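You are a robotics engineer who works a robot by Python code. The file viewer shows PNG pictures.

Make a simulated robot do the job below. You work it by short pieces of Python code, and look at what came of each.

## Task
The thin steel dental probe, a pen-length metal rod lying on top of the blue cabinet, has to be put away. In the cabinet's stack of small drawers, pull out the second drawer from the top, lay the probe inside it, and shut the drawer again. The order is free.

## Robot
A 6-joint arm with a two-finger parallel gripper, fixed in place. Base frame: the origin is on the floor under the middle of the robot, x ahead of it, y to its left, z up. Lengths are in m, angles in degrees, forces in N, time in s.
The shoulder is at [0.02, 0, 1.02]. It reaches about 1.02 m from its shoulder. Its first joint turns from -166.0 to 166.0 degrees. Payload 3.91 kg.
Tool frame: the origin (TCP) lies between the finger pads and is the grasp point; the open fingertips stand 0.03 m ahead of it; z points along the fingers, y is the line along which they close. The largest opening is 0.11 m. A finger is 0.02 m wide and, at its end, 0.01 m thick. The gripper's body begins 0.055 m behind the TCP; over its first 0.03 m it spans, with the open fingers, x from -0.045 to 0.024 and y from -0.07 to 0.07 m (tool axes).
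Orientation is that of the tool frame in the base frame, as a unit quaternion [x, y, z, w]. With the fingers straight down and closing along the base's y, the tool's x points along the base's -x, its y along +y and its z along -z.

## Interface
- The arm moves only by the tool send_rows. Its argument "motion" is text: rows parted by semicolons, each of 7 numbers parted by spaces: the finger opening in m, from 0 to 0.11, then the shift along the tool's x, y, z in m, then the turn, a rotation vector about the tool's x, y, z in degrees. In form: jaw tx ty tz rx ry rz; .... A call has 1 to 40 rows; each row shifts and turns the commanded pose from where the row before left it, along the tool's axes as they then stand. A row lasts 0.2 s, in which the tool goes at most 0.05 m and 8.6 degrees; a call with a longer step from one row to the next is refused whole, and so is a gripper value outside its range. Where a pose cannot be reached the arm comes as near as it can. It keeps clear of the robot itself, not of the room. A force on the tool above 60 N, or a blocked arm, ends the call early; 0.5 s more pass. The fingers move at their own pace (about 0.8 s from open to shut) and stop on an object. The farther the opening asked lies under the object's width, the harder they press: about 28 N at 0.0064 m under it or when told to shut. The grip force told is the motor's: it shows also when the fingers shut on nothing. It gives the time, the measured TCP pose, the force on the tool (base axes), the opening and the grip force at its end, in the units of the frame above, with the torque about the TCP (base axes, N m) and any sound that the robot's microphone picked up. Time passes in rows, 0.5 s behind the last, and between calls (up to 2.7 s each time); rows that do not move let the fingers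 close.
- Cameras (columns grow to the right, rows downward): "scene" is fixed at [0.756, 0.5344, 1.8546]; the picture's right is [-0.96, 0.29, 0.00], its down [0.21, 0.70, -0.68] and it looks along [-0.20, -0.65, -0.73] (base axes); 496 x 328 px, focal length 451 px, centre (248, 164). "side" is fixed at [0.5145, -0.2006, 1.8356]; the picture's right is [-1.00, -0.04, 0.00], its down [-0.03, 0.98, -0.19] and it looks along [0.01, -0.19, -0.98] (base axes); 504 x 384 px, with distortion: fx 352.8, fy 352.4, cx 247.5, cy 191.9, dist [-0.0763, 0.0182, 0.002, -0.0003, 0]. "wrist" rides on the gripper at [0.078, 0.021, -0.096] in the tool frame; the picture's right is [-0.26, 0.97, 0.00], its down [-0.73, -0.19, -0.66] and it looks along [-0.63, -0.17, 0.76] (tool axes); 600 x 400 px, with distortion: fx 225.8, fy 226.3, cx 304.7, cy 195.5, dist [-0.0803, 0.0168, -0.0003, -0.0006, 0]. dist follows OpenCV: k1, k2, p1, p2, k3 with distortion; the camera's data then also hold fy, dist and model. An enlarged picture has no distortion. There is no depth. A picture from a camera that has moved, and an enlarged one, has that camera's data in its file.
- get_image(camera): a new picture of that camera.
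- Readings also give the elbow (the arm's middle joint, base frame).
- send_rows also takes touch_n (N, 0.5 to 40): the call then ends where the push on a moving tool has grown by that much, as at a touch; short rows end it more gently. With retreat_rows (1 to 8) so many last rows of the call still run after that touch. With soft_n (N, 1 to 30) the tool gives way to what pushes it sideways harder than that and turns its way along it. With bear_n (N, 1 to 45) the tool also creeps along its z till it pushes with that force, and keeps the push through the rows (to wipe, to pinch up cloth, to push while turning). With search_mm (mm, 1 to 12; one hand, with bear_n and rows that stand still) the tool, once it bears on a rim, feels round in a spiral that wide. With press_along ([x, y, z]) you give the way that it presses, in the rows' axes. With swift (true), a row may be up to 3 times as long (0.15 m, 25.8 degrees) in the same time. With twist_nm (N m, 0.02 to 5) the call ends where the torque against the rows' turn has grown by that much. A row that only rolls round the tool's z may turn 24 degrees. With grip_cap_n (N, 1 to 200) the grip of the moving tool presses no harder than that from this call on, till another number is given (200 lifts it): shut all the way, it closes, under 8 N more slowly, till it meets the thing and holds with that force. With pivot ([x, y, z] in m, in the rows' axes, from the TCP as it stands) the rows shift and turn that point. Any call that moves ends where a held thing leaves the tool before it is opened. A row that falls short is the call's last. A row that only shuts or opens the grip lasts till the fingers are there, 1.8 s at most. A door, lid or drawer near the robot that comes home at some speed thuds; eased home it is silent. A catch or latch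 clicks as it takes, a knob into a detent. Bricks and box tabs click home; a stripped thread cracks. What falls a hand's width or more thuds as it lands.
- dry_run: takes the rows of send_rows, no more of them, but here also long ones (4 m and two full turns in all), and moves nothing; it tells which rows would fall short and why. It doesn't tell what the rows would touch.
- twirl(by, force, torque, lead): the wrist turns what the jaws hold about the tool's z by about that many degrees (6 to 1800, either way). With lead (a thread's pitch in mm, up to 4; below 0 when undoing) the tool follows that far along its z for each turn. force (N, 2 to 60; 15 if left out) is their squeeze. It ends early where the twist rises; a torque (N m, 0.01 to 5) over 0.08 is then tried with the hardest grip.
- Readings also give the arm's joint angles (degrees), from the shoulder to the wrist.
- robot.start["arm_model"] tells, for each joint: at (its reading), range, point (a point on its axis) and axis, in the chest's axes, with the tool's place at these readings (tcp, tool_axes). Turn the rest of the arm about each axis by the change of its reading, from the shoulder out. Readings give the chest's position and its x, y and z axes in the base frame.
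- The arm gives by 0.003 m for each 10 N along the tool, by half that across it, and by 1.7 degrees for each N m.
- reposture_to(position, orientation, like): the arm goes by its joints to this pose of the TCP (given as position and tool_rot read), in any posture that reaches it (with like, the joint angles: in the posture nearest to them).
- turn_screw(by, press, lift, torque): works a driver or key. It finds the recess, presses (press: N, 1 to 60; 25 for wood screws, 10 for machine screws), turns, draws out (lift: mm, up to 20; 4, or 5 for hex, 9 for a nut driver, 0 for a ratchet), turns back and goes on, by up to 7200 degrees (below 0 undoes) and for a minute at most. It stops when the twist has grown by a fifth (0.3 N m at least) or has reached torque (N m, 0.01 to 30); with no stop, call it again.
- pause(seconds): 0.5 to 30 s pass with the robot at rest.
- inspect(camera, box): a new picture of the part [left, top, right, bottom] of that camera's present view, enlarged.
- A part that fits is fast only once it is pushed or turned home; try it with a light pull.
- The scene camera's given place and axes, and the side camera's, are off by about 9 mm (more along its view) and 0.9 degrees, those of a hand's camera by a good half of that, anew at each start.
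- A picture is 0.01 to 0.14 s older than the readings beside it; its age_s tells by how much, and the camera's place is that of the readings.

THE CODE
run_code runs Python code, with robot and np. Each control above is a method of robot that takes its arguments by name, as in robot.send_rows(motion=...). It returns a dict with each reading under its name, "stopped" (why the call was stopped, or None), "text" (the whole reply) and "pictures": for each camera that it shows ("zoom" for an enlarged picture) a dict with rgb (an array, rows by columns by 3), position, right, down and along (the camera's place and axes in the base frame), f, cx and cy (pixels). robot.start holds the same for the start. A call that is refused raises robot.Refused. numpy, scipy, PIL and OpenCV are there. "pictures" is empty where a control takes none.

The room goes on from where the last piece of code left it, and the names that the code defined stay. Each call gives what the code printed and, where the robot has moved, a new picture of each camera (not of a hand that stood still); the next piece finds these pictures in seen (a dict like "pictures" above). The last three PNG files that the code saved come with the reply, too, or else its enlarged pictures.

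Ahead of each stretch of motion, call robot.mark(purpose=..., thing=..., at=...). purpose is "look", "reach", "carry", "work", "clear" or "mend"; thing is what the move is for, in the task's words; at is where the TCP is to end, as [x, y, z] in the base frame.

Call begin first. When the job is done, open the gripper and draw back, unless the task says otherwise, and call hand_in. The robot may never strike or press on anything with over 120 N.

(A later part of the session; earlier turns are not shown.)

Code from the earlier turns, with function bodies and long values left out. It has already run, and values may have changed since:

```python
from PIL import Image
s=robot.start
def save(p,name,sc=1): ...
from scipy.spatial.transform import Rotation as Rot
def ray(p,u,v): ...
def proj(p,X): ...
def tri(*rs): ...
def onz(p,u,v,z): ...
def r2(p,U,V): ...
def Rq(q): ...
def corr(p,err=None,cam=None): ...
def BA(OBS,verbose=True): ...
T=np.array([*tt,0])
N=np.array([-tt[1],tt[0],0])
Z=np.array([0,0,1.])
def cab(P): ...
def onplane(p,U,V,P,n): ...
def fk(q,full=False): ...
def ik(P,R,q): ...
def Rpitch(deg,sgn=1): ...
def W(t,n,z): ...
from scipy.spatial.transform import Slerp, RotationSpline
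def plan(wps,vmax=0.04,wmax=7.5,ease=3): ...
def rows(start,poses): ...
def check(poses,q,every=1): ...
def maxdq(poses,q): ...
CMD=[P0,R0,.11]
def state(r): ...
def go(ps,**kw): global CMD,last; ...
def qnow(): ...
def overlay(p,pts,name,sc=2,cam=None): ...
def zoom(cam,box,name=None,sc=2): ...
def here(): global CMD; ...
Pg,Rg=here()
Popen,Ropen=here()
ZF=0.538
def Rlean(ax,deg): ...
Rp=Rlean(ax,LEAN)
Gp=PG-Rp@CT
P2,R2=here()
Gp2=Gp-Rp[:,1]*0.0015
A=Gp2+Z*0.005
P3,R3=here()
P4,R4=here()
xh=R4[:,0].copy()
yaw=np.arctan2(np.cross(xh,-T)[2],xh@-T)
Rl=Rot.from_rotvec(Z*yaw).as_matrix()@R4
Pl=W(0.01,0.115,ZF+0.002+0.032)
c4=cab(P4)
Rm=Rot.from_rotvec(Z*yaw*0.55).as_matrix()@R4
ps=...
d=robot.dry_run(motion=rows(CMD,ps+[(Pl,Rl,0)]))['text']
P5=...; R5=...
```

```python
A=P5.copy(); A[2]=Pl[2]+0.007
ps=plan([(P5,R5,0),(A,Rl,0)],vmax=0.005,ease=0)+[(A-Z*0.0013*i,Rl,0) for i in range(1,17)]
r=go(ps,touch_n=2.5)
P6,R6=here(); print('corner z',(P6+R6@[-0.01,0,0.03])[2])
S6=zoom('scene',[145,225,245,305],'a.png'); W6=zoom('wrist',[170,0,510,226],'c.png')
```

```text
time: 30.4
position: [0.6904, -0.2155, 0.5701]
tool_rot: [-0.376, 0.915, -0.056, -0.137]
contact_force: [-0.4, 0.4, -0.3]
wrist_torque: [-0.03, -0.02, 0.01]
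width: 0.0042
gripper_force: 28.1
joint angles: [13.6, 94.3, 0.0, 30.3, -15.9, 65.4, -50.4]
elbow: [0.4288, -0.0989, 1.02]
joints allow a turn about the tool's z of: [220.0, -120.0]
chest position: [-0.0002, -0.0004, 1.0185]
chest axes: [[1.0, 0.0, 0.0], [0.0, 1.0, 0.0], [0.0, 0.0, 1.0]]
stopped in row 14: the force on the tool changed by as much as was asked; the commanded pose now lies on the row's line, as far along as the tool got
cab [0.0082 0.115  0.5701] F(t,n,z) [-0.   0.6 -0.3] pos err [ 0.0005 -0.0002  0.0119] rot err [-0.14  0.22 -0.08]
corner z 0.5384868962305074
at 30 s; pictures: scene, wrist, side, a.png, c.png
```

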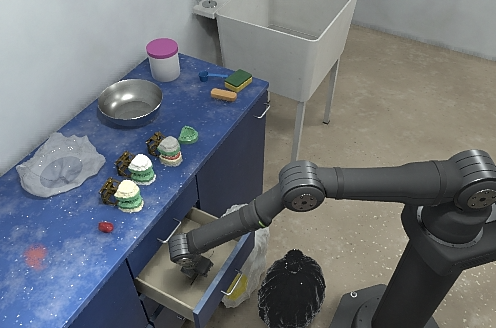

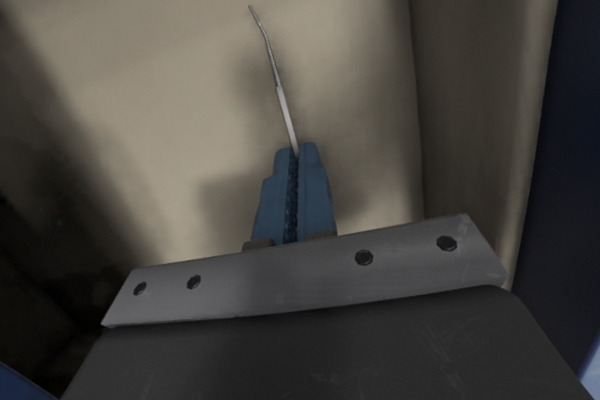

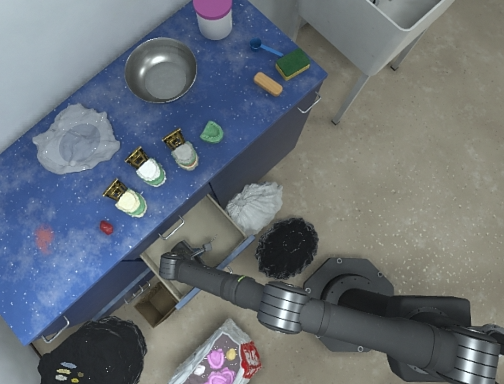

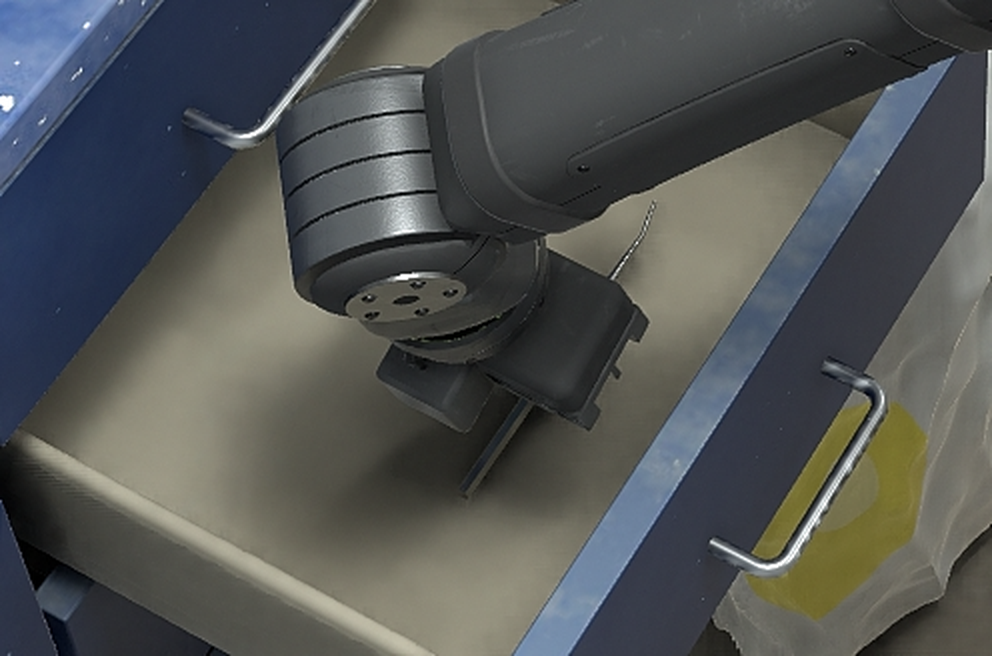

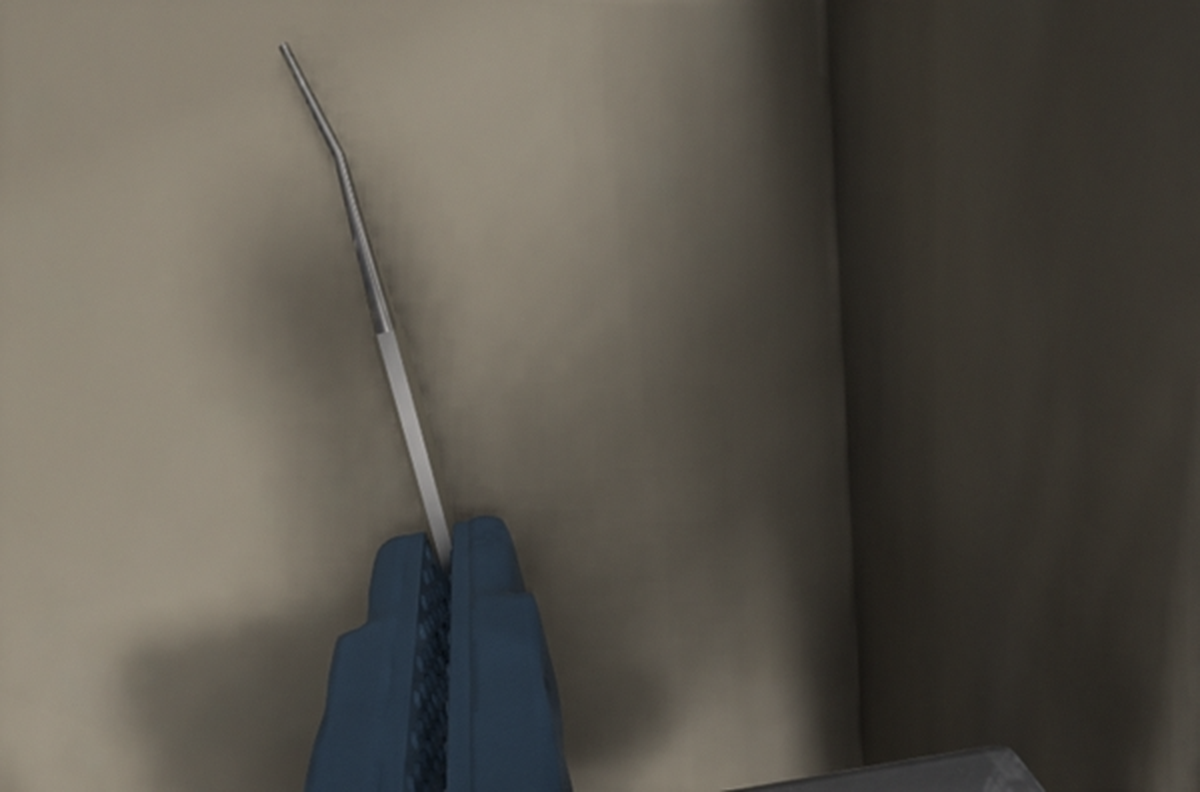

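```python
up=W(0.008,0.122,0.69)
robot.mark(purpose='clear',thing='dental probe',at=up.tolist())
r=go([(P6,R6,.028)]+plan([(P6,R6,.028),(up,R6,.028)],vmax=0.035,ease=2))
P7,R7=here()
sl=Slerp([0,1],Rot.from_matrix([R7,Ropen]))
Pre=Popen-Ropen[:,2]*0.001
ps=plan([(P7,R7,.028),(W(0.003,0.225,0.715),sl(0.4).as_matrix(),.028),(W(-0.003,0.315,0.615),sl(0.95).as_matrix(),.028),(Popen-Ropen[:,2]*0.03,Ropen,.028),(Pre,Ropen,.028)],vmax=0.025,wmax=5,ease=3)
q=check(ps,qnow(),2)
for p,R,j in ps:
    c=np.array([cab(p+R@[a*0.01,b*(j/2+o),z]) for a in(1,-1) for b in(1,-1) for o in(0,0.01) for z in (0.03,0.02,0.01,0,-0.03)]+[cab(p+R@[a,b*0.055,-0.055]) for a in(-.045,.024) for b in(1,-1)])
    df=np.hypot(np.maximum(0,np.maximum(0.19-c[:,1],c[:,1]-0.218)),np.maximum(0,c[:,2]-0.643)).min()
    db=(np.hypot(c[:,1]-0.246,c[:,2]-0.571)-0.004).min()
    print(round(df,3),round(db,3),end=' | ')
print(robot.dry_run(motion=rows(CMD,ps))['text'])
S7=zoom('scene',[115,195,285,328],'a.png'); D7=zoom('side',[120,180,280,315],'b.png')
```

```text
time: 32.4
position: [0.6853, -0.2113, 0.6901]
tool_rot: [-0.376, 0.915, -0.056, -0.136]
contact_force: [0.4, 0.4, 0.7]
wrist_torque: [0.0, 0.06, -0.01]
width: 0.0282
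gripper_force: 0.1
joint angles: [13.4, 79.2, 0.0, 43.5, -15.6, 67.2, -50.8]
elbow: [0.4169, -0.0943, 1.1291]
joints allow a turn about the tool's z of: [220.0, -120.0]
chest position: [-0.0002, -0.0004, 1.0185]
chest axes: [[1.0, 0.0, 0.0], [0.0, 1.0, 0.0], [0.0, 0.0, 1.0]]
cab [0.0076 0.1216 0.6901] F(t,n,z) [0.6 0.  0.7] pos err [-0.     -0.0006  0.0001] rot err [ 0.04 -0.1   0.01]
0 [0.007 0.127 0.693] [ 13.  78.  46. -16.  65. -50.] dq 3.0 err 0.0 wrist [0.07 0.13 0.89] elb [-0.1   0.4   1.14]
2 [0.006 0.153 0.704] [ 11.  72.  58. -21.  55. -43.] dq 7.0 err 0.0 wrist [0.06 0.18 0.9 ] elb [-0.1   0.42  1.18]
4 [0.005 0.191 0.713] [  8.  65.  73. -32.  41. -29.] dq 8.0 err 0.0 wrist [0.05 0.25 0.9 ] elb [-0.1   0.44  1.22]
6 [0.003 0.224 0.715] [  5.  62.  84. -53.  32.  -5.] dq 13.0 err 0.0 wrist [0.04 0.31 0.9 ] elb [-0.09  0.47  1.24]
8 [0.001 0.255 0.705] [  2.  62.  92. -83.  30.  29.] dq 18.0 err 0.0 wrist [0.03 0.37 0.87] elb [-0.07  0.48  1.24]
10 [-0.001  0.285  0.678] [  -2.   66.   97. -108.   37.   60.] dq 14.0 err 0.0 wrist [0.02 0.43 0.82] elb [-0.04  0.49  1.21]
12 [-0.002  0.307  0.644] [  -5.   74.   98. -120.   50.   78.] dq 8.0 err 0.0 wrist [0.01 0.47 0.76] elb [-0.01  0.49  1.16]
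14 [-0.003  0.313  0.61 ] [  -7.   82.   95. -126.   61.   87.] dq 5.0 err 0.0 wrist [-0.   0.5  0.7] elb [0.01 0.49 1.1 ]
16 [-0.003  0.278  0.586] [  -4.   87.   89. -129.   63.   86.] dq 3.0 err 0.0 wrist [-0.    0.46  0.67] elb [-0.    0.46  1.07]
18 [-0.003  0.262  0.579] [  -2.   88.   87. -130.   62.   85.] dq 1.0 err 0.0 wrist [-0.    0.45  0.66] elb [-0.01  0.46  1.07]
0.044 0.127 | 0.038 0.124 | 0.032 0.119 | 0.031 0.113 | 0.033 0.109 | 0.034 0.105 | 0.036 0.102 | 0.039 0.098 | 0.041 0.091 | 0.041 0.082 | 0.041 0.072 | 0.044 0.064 | 0.051 0.058 | 0.057 0.052 | 0.057 0.044 | 0.039 0.023 | 0.023 0.011 | 0.012 0.01 | 0.006 0.009 | every row is in reach
at 32 s; pictures: scene, wrist, side, a.png, b.png
```

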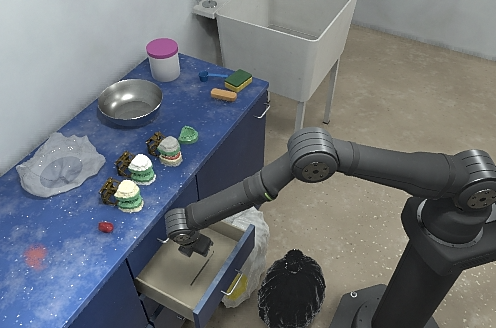

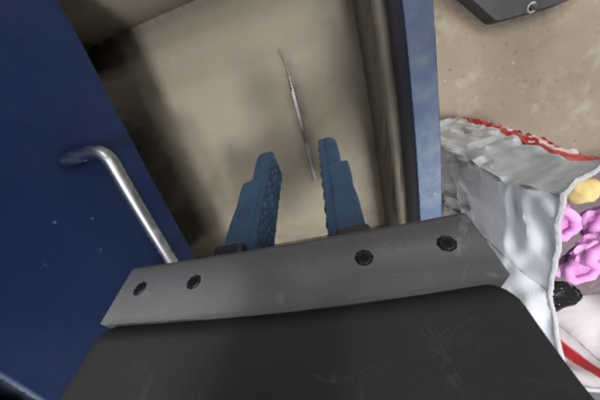

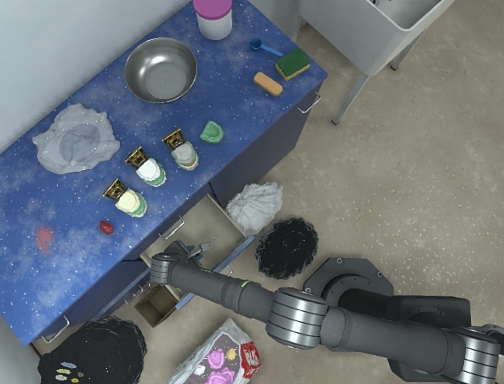

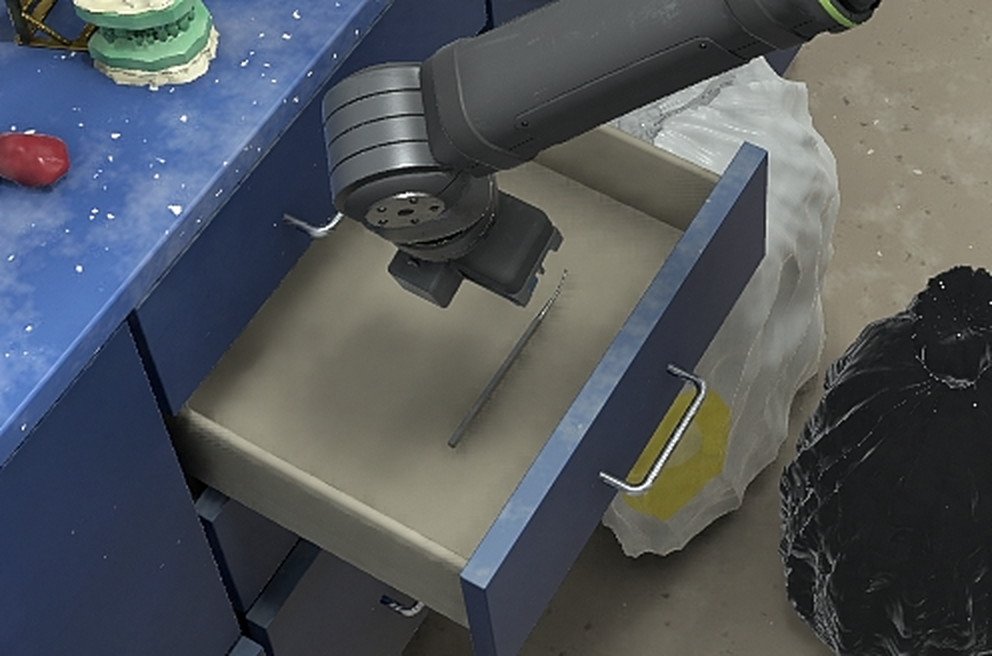

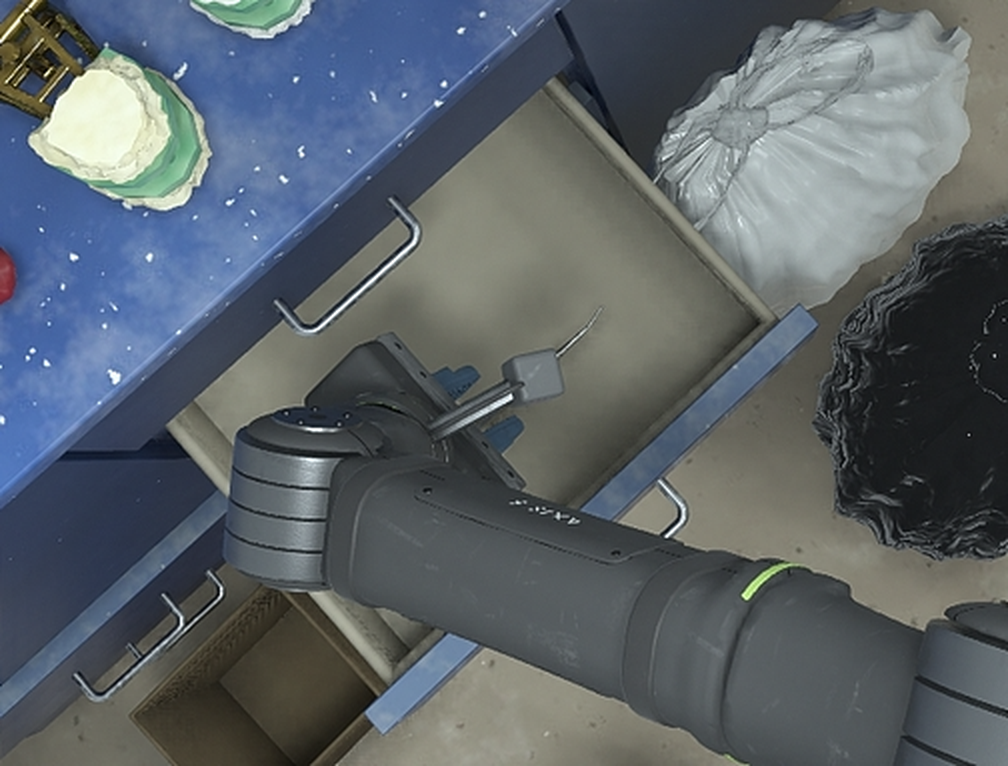

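```python
Pre=Popen-Ropen[:,2]*0.0025
ps=plan([(P7,R7,.028),(W(0.003,0.225,0.715),sl(0.4).as_matrix(),.028),(W(-0.003,0.315,0.612),sl(0.97).as_matrix(),.028),(Popen-Ropen[:,2]*0.033,Ropen,.028),(Pre,Ropen,.028)],vmax=0.025,wmax=5,ease=4)
robot.mark(purpose='reach',thing='handle of the second drawer from the top',at=Pre.tolist())
r=go(ps+[(Pre,Ropen,.028),(Pre,Ropen,0)])
```

```text
time: 37.5
position: [0.5769, -0.1177, 0.5802]
tool_rot: [-0.318, 0.779, -0.499, 0.205]
contact_force: [0.7, 0.1, -0.7]
mean force: [-0.16, 0.31, -0.13]
wrist_torque: [-0.08, 0.1, -0.2]
width: 0.0069
gripper_force: 27.8
joint angles: [-2.1, 87.8, 0.0, 86.8, -130.4, 61.8, 85.6]
elbow: [0.44, 0.014, 1.0681]
joints allow a turn about the tool's z of: [80.0, -250.0]
chest position: [-0.0002, -0.0004, 1.0185]
chest axes: [[1.0, 0.0, 0.0], [0.0, 1.0, 0.0], [0.0, 0.0, 1.0]]
cab [-0.0035  0.2644  0.5802] F(t,n,z) [ 0.6 -0.4 -0.7] pos err [-0.0011  0.0008  0.0006] rot err [0.03 0.01 0.06]
at 38 s; pictures: scene, wrist, side
```

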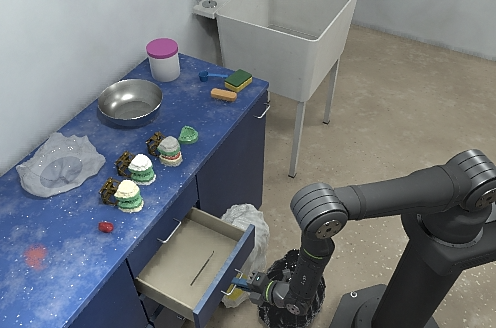

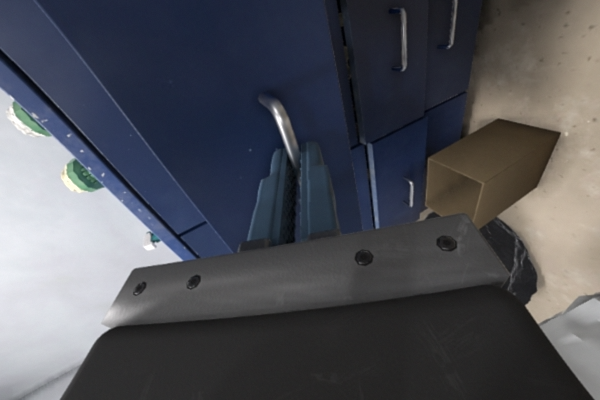

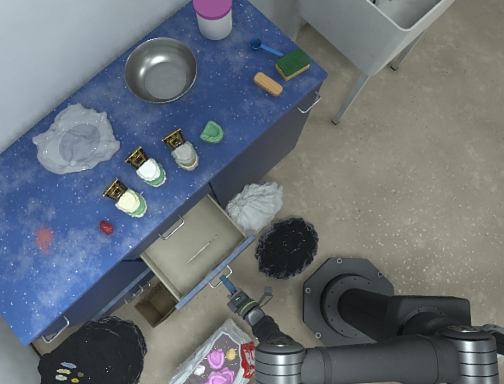

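```python
P8,R8=here()
travel=(Popen-Pg)@N; home=P8-N*travel
robot.mark(purpose='work',thing='second drawer from the top',at=home.tolist())
r=go(plan([(P8,R8,0),(home+N*0.012,R8,0)],vmax=0.018,ease=4),soft_n=8)
if not r['stopped']:
    P,R=here()
    n=int(np.ceil(((P-home)@N+0.005)/0.002))
    r=go([(P-N*0.002*i,R,0) for i in range(1,n+1)],touch_n=8)
    P,R=here(); print('left to home',(P-home)@N)
S9=zoom('scene',[130,205,220,285],'a.png'); D9=zoom('side',[140,205,224,265],'b.png')
```

```text
time: 41.2
position: [0.7219, -0.2641, 0.5807]
tool_rot: [-0.317, 0.78, -0.499, 0.206]
contact_force: [1.0, 5.3, 0.4]
wrist_torque: [0.08, 0.02, 0.09]
width: 0.0069
gripper_force: 28.6
joint angles: [12.9, 92.6, 0.0, 58.7, -133.9, 42.8, 67.8]
elbow: [0.4309, -0.094, 1.0315]
joints allow a turn about the tool's z of: [100.0, -240.0]
chest position: [-0.0002, -0.0003, 1.0185]
chest axes: [[1.0, 0.0, 0.0], [0.0, 1.0, -0.0001], [0.0, 0.0001, 1.0]]
cab [-0.0036  0.0583  0.5807] F(t,n,z) [4.4 3.1 0.4] pos err [-0.0004  0.0003  0.0005] rot err [ 0.12 -0.12 -0.07]
time: 43.6
position: [0.732, -0.2728, 0.5789]
tool_rot: [-0.318, 0.78, -0.499, 0.205]
contact_force: [1.3, 3.8, -0.6]
wrist_torque: [-0.08, 0.1, -0.14]
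width: 0.0069
gripper_force: 27.8
joint angles: [13.5, 93.3, 0.0, 56.3, -133.5, 41.3, 66.4]
elbow: [0.4292, -0.0953, 1.0233]
joints allow a turn about the tool's z of: [100.0, -240.0]
chest position: [-0.0002, -0.0003, 1.0185]
chest axes: [[1.0, 0.0, 0.0], [0.0, 1.0, -0.0001], [0.0, 0.0001, 1.0]]
stopped in row 9: the force on the tool changed by as much as was asked; the commanded pose now lies on the row's line, as far along as the tool got
cab [-0.0026  0.045   0.5789] F(t,n,z) [ 3.6  1.8 -0.6] pos err [-0.0026  0.0041 -0.0018] rot err [-0.06  0.15  0.03]
left to home -0.0007725596078970005
at 44 s; pictures: scene, wrist, side, a.png, b.png
```

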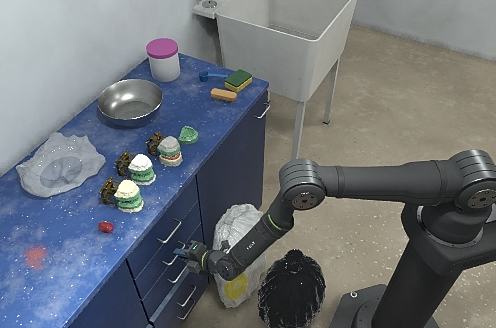

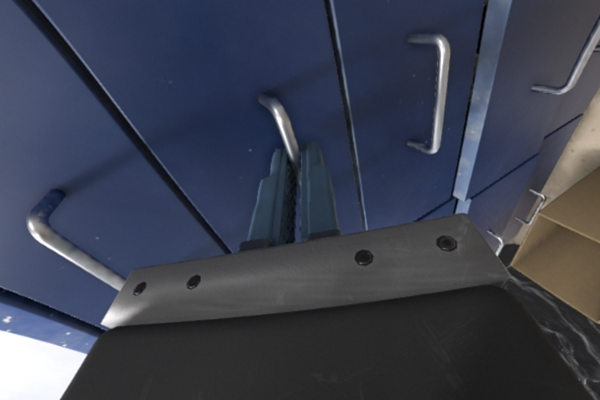

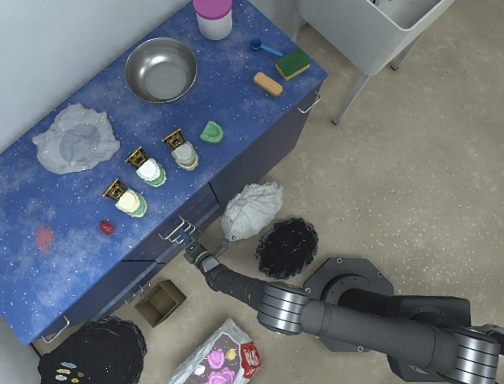

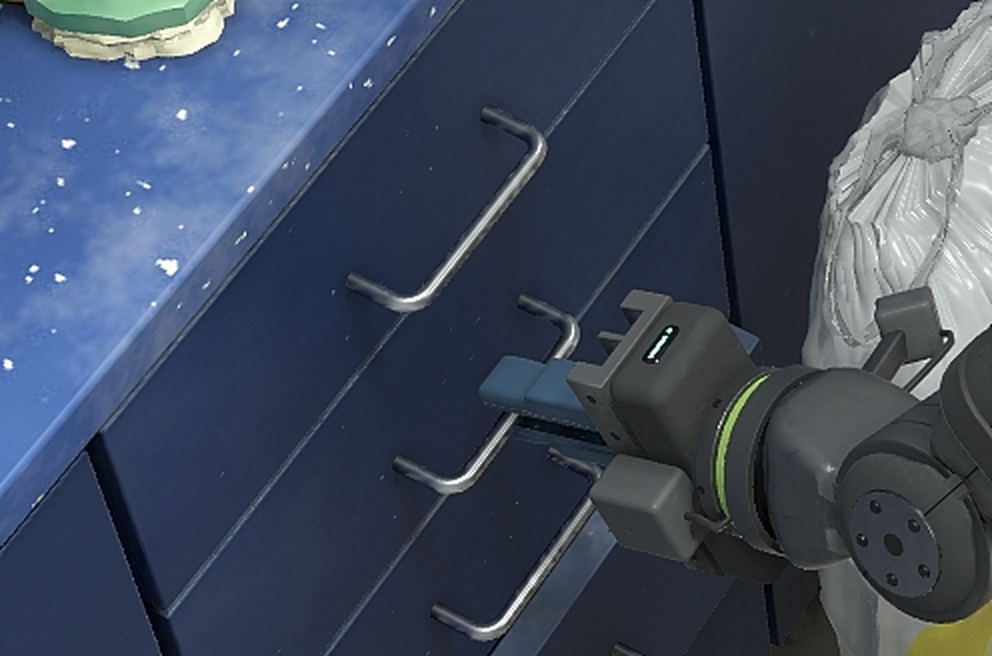

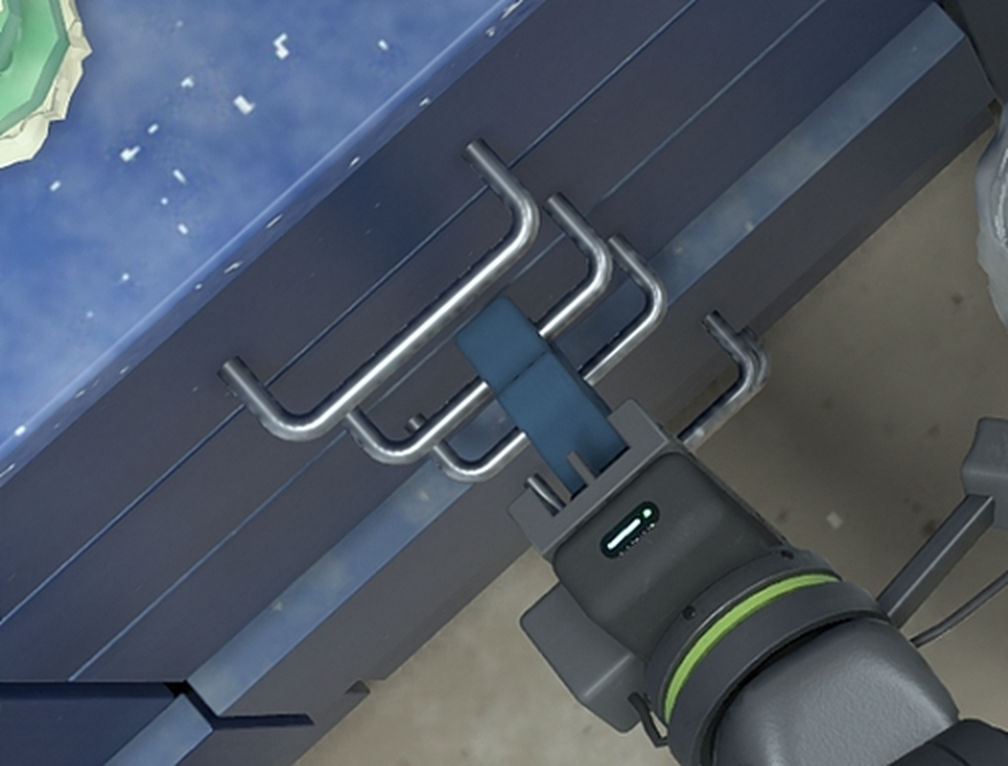

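```python
P,R=here(); end=P-R[:,2]*0.15
robot.mark(purpose='clear',thing='handle of the second drawer from the top',at=end.tolist())
r=go([(P,R,.028)]+plan([(P,R,.028),(P-R[:,2]*0.04,R,.028),(end,R,.08)],vmax=0.035,ease=2))
S9=zoom('scene',[130,205,220,285],'a.png'); D9=zoom('side',[140,205,224,265],'b.png')
ims=[]
for c in('scene','side'):
    a=s['pictures'][c]['rgb']; b=robot.get_image(camera=c)['pictures'][c]['rgb']
    ims.append(np.hstack([a[:,:496],b[:,:496]]))
Image.fromarray(np.vstack(ims).astype(np.uint8)).save('c.png')
```

```text
time: 46.4
position: [0.6355, -0.1754, 0.6436]
tool_rot: [-0.317, 0.78, -0.498, 0.207]
contact_force: [0.8, 0.5, 0.4]
wrist_torque: [-0.02, -0.01, -0.03]
width: 0.0799
gripper_force: 0.0
joint angles: [5.1, 80.0, 0.0, 84.5, -133.6, 53.9, 78.1]
elbow: [0.4291, -0.0364, 1.1208]
joints allow a turn about the tool's z of: [90.0, -250.0]
chest position: [-0.0002, -0.0004, 1.0185]
chest axes: [[1.0, 0.0, 0.0], [0.0, 1.0, 0.0], [0.0, 0.0, 1.0]]
cab [-0.0025  0.1821  0.6436] F(t,n,z) [ 0.9 -0.2  0.4] pos err [-0.001   0.0002  0.002 ] rot err [ 0.19 -0.2   0.05]
at 46 s; pictures: scene, wrist, side, a.png, b.png, c.png
```

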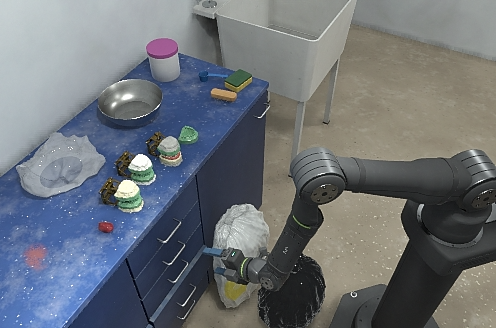

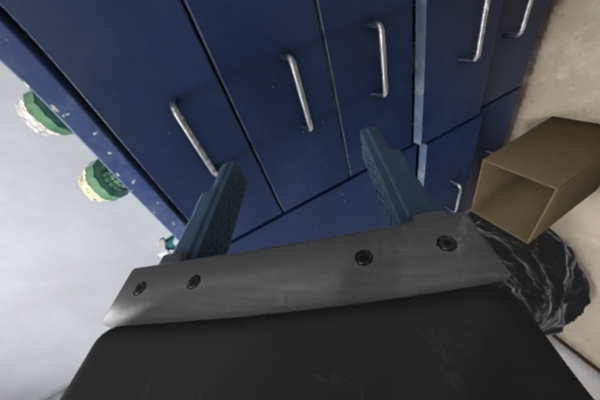

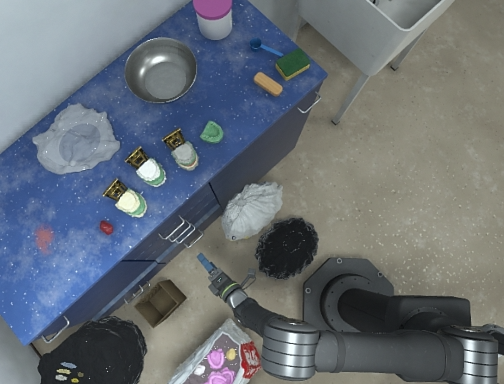

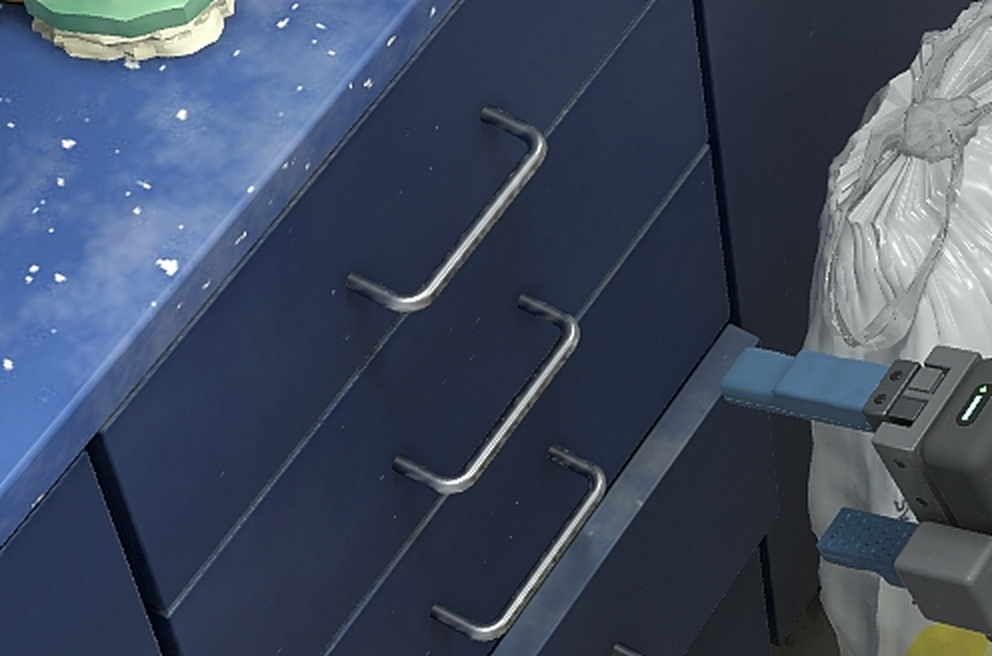

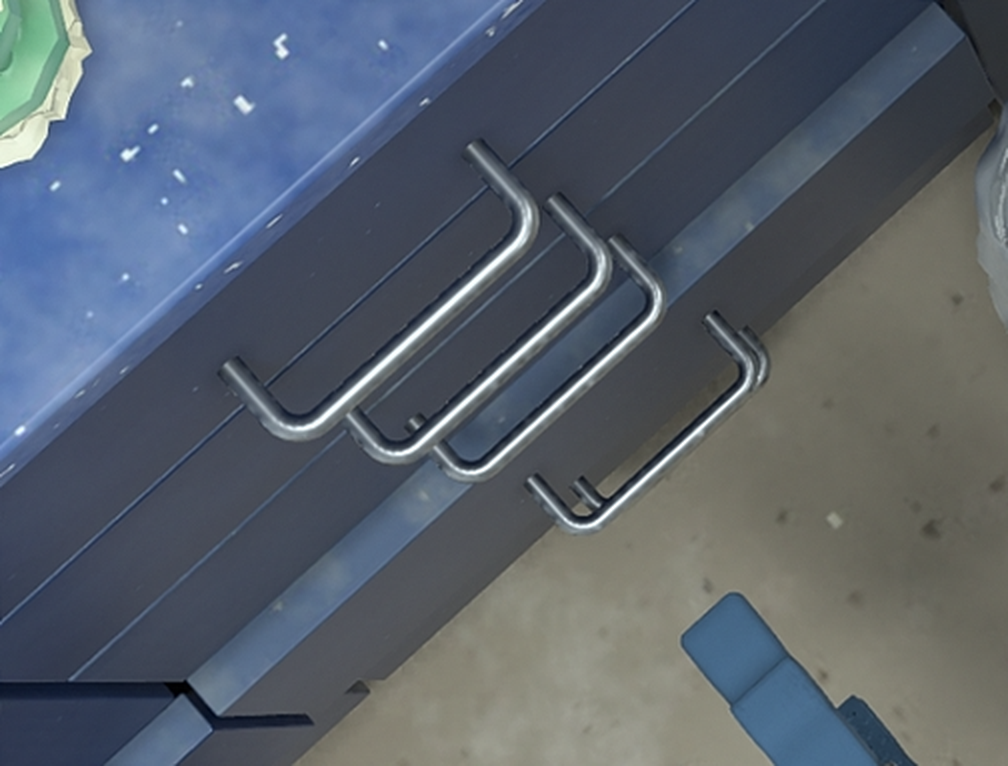

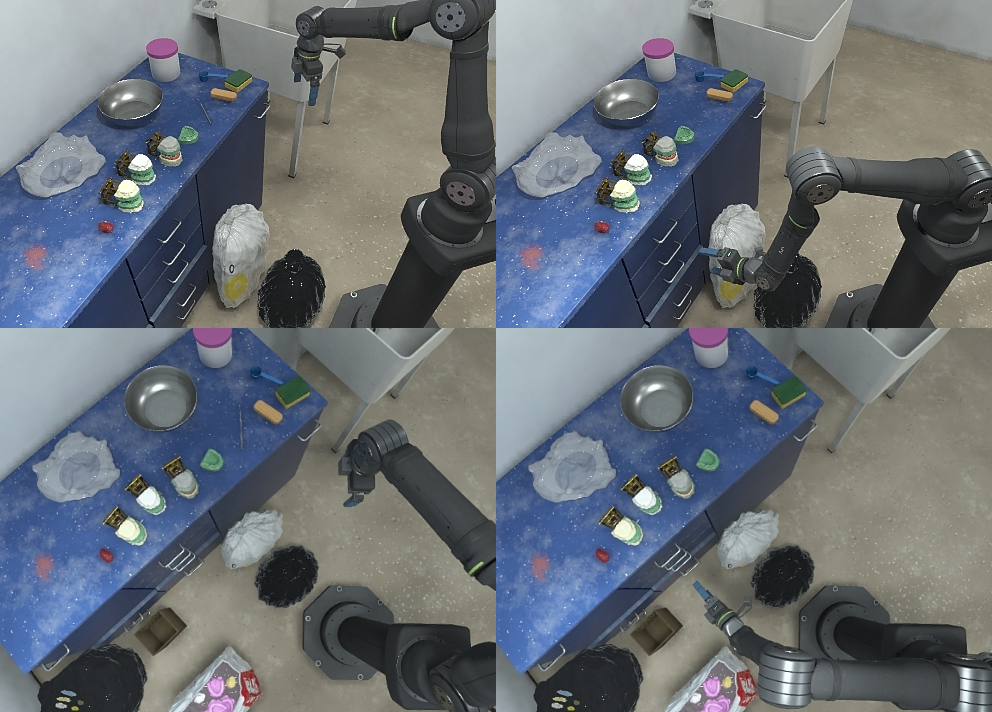

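Request:
hand_in()

```text
Handed in.
```

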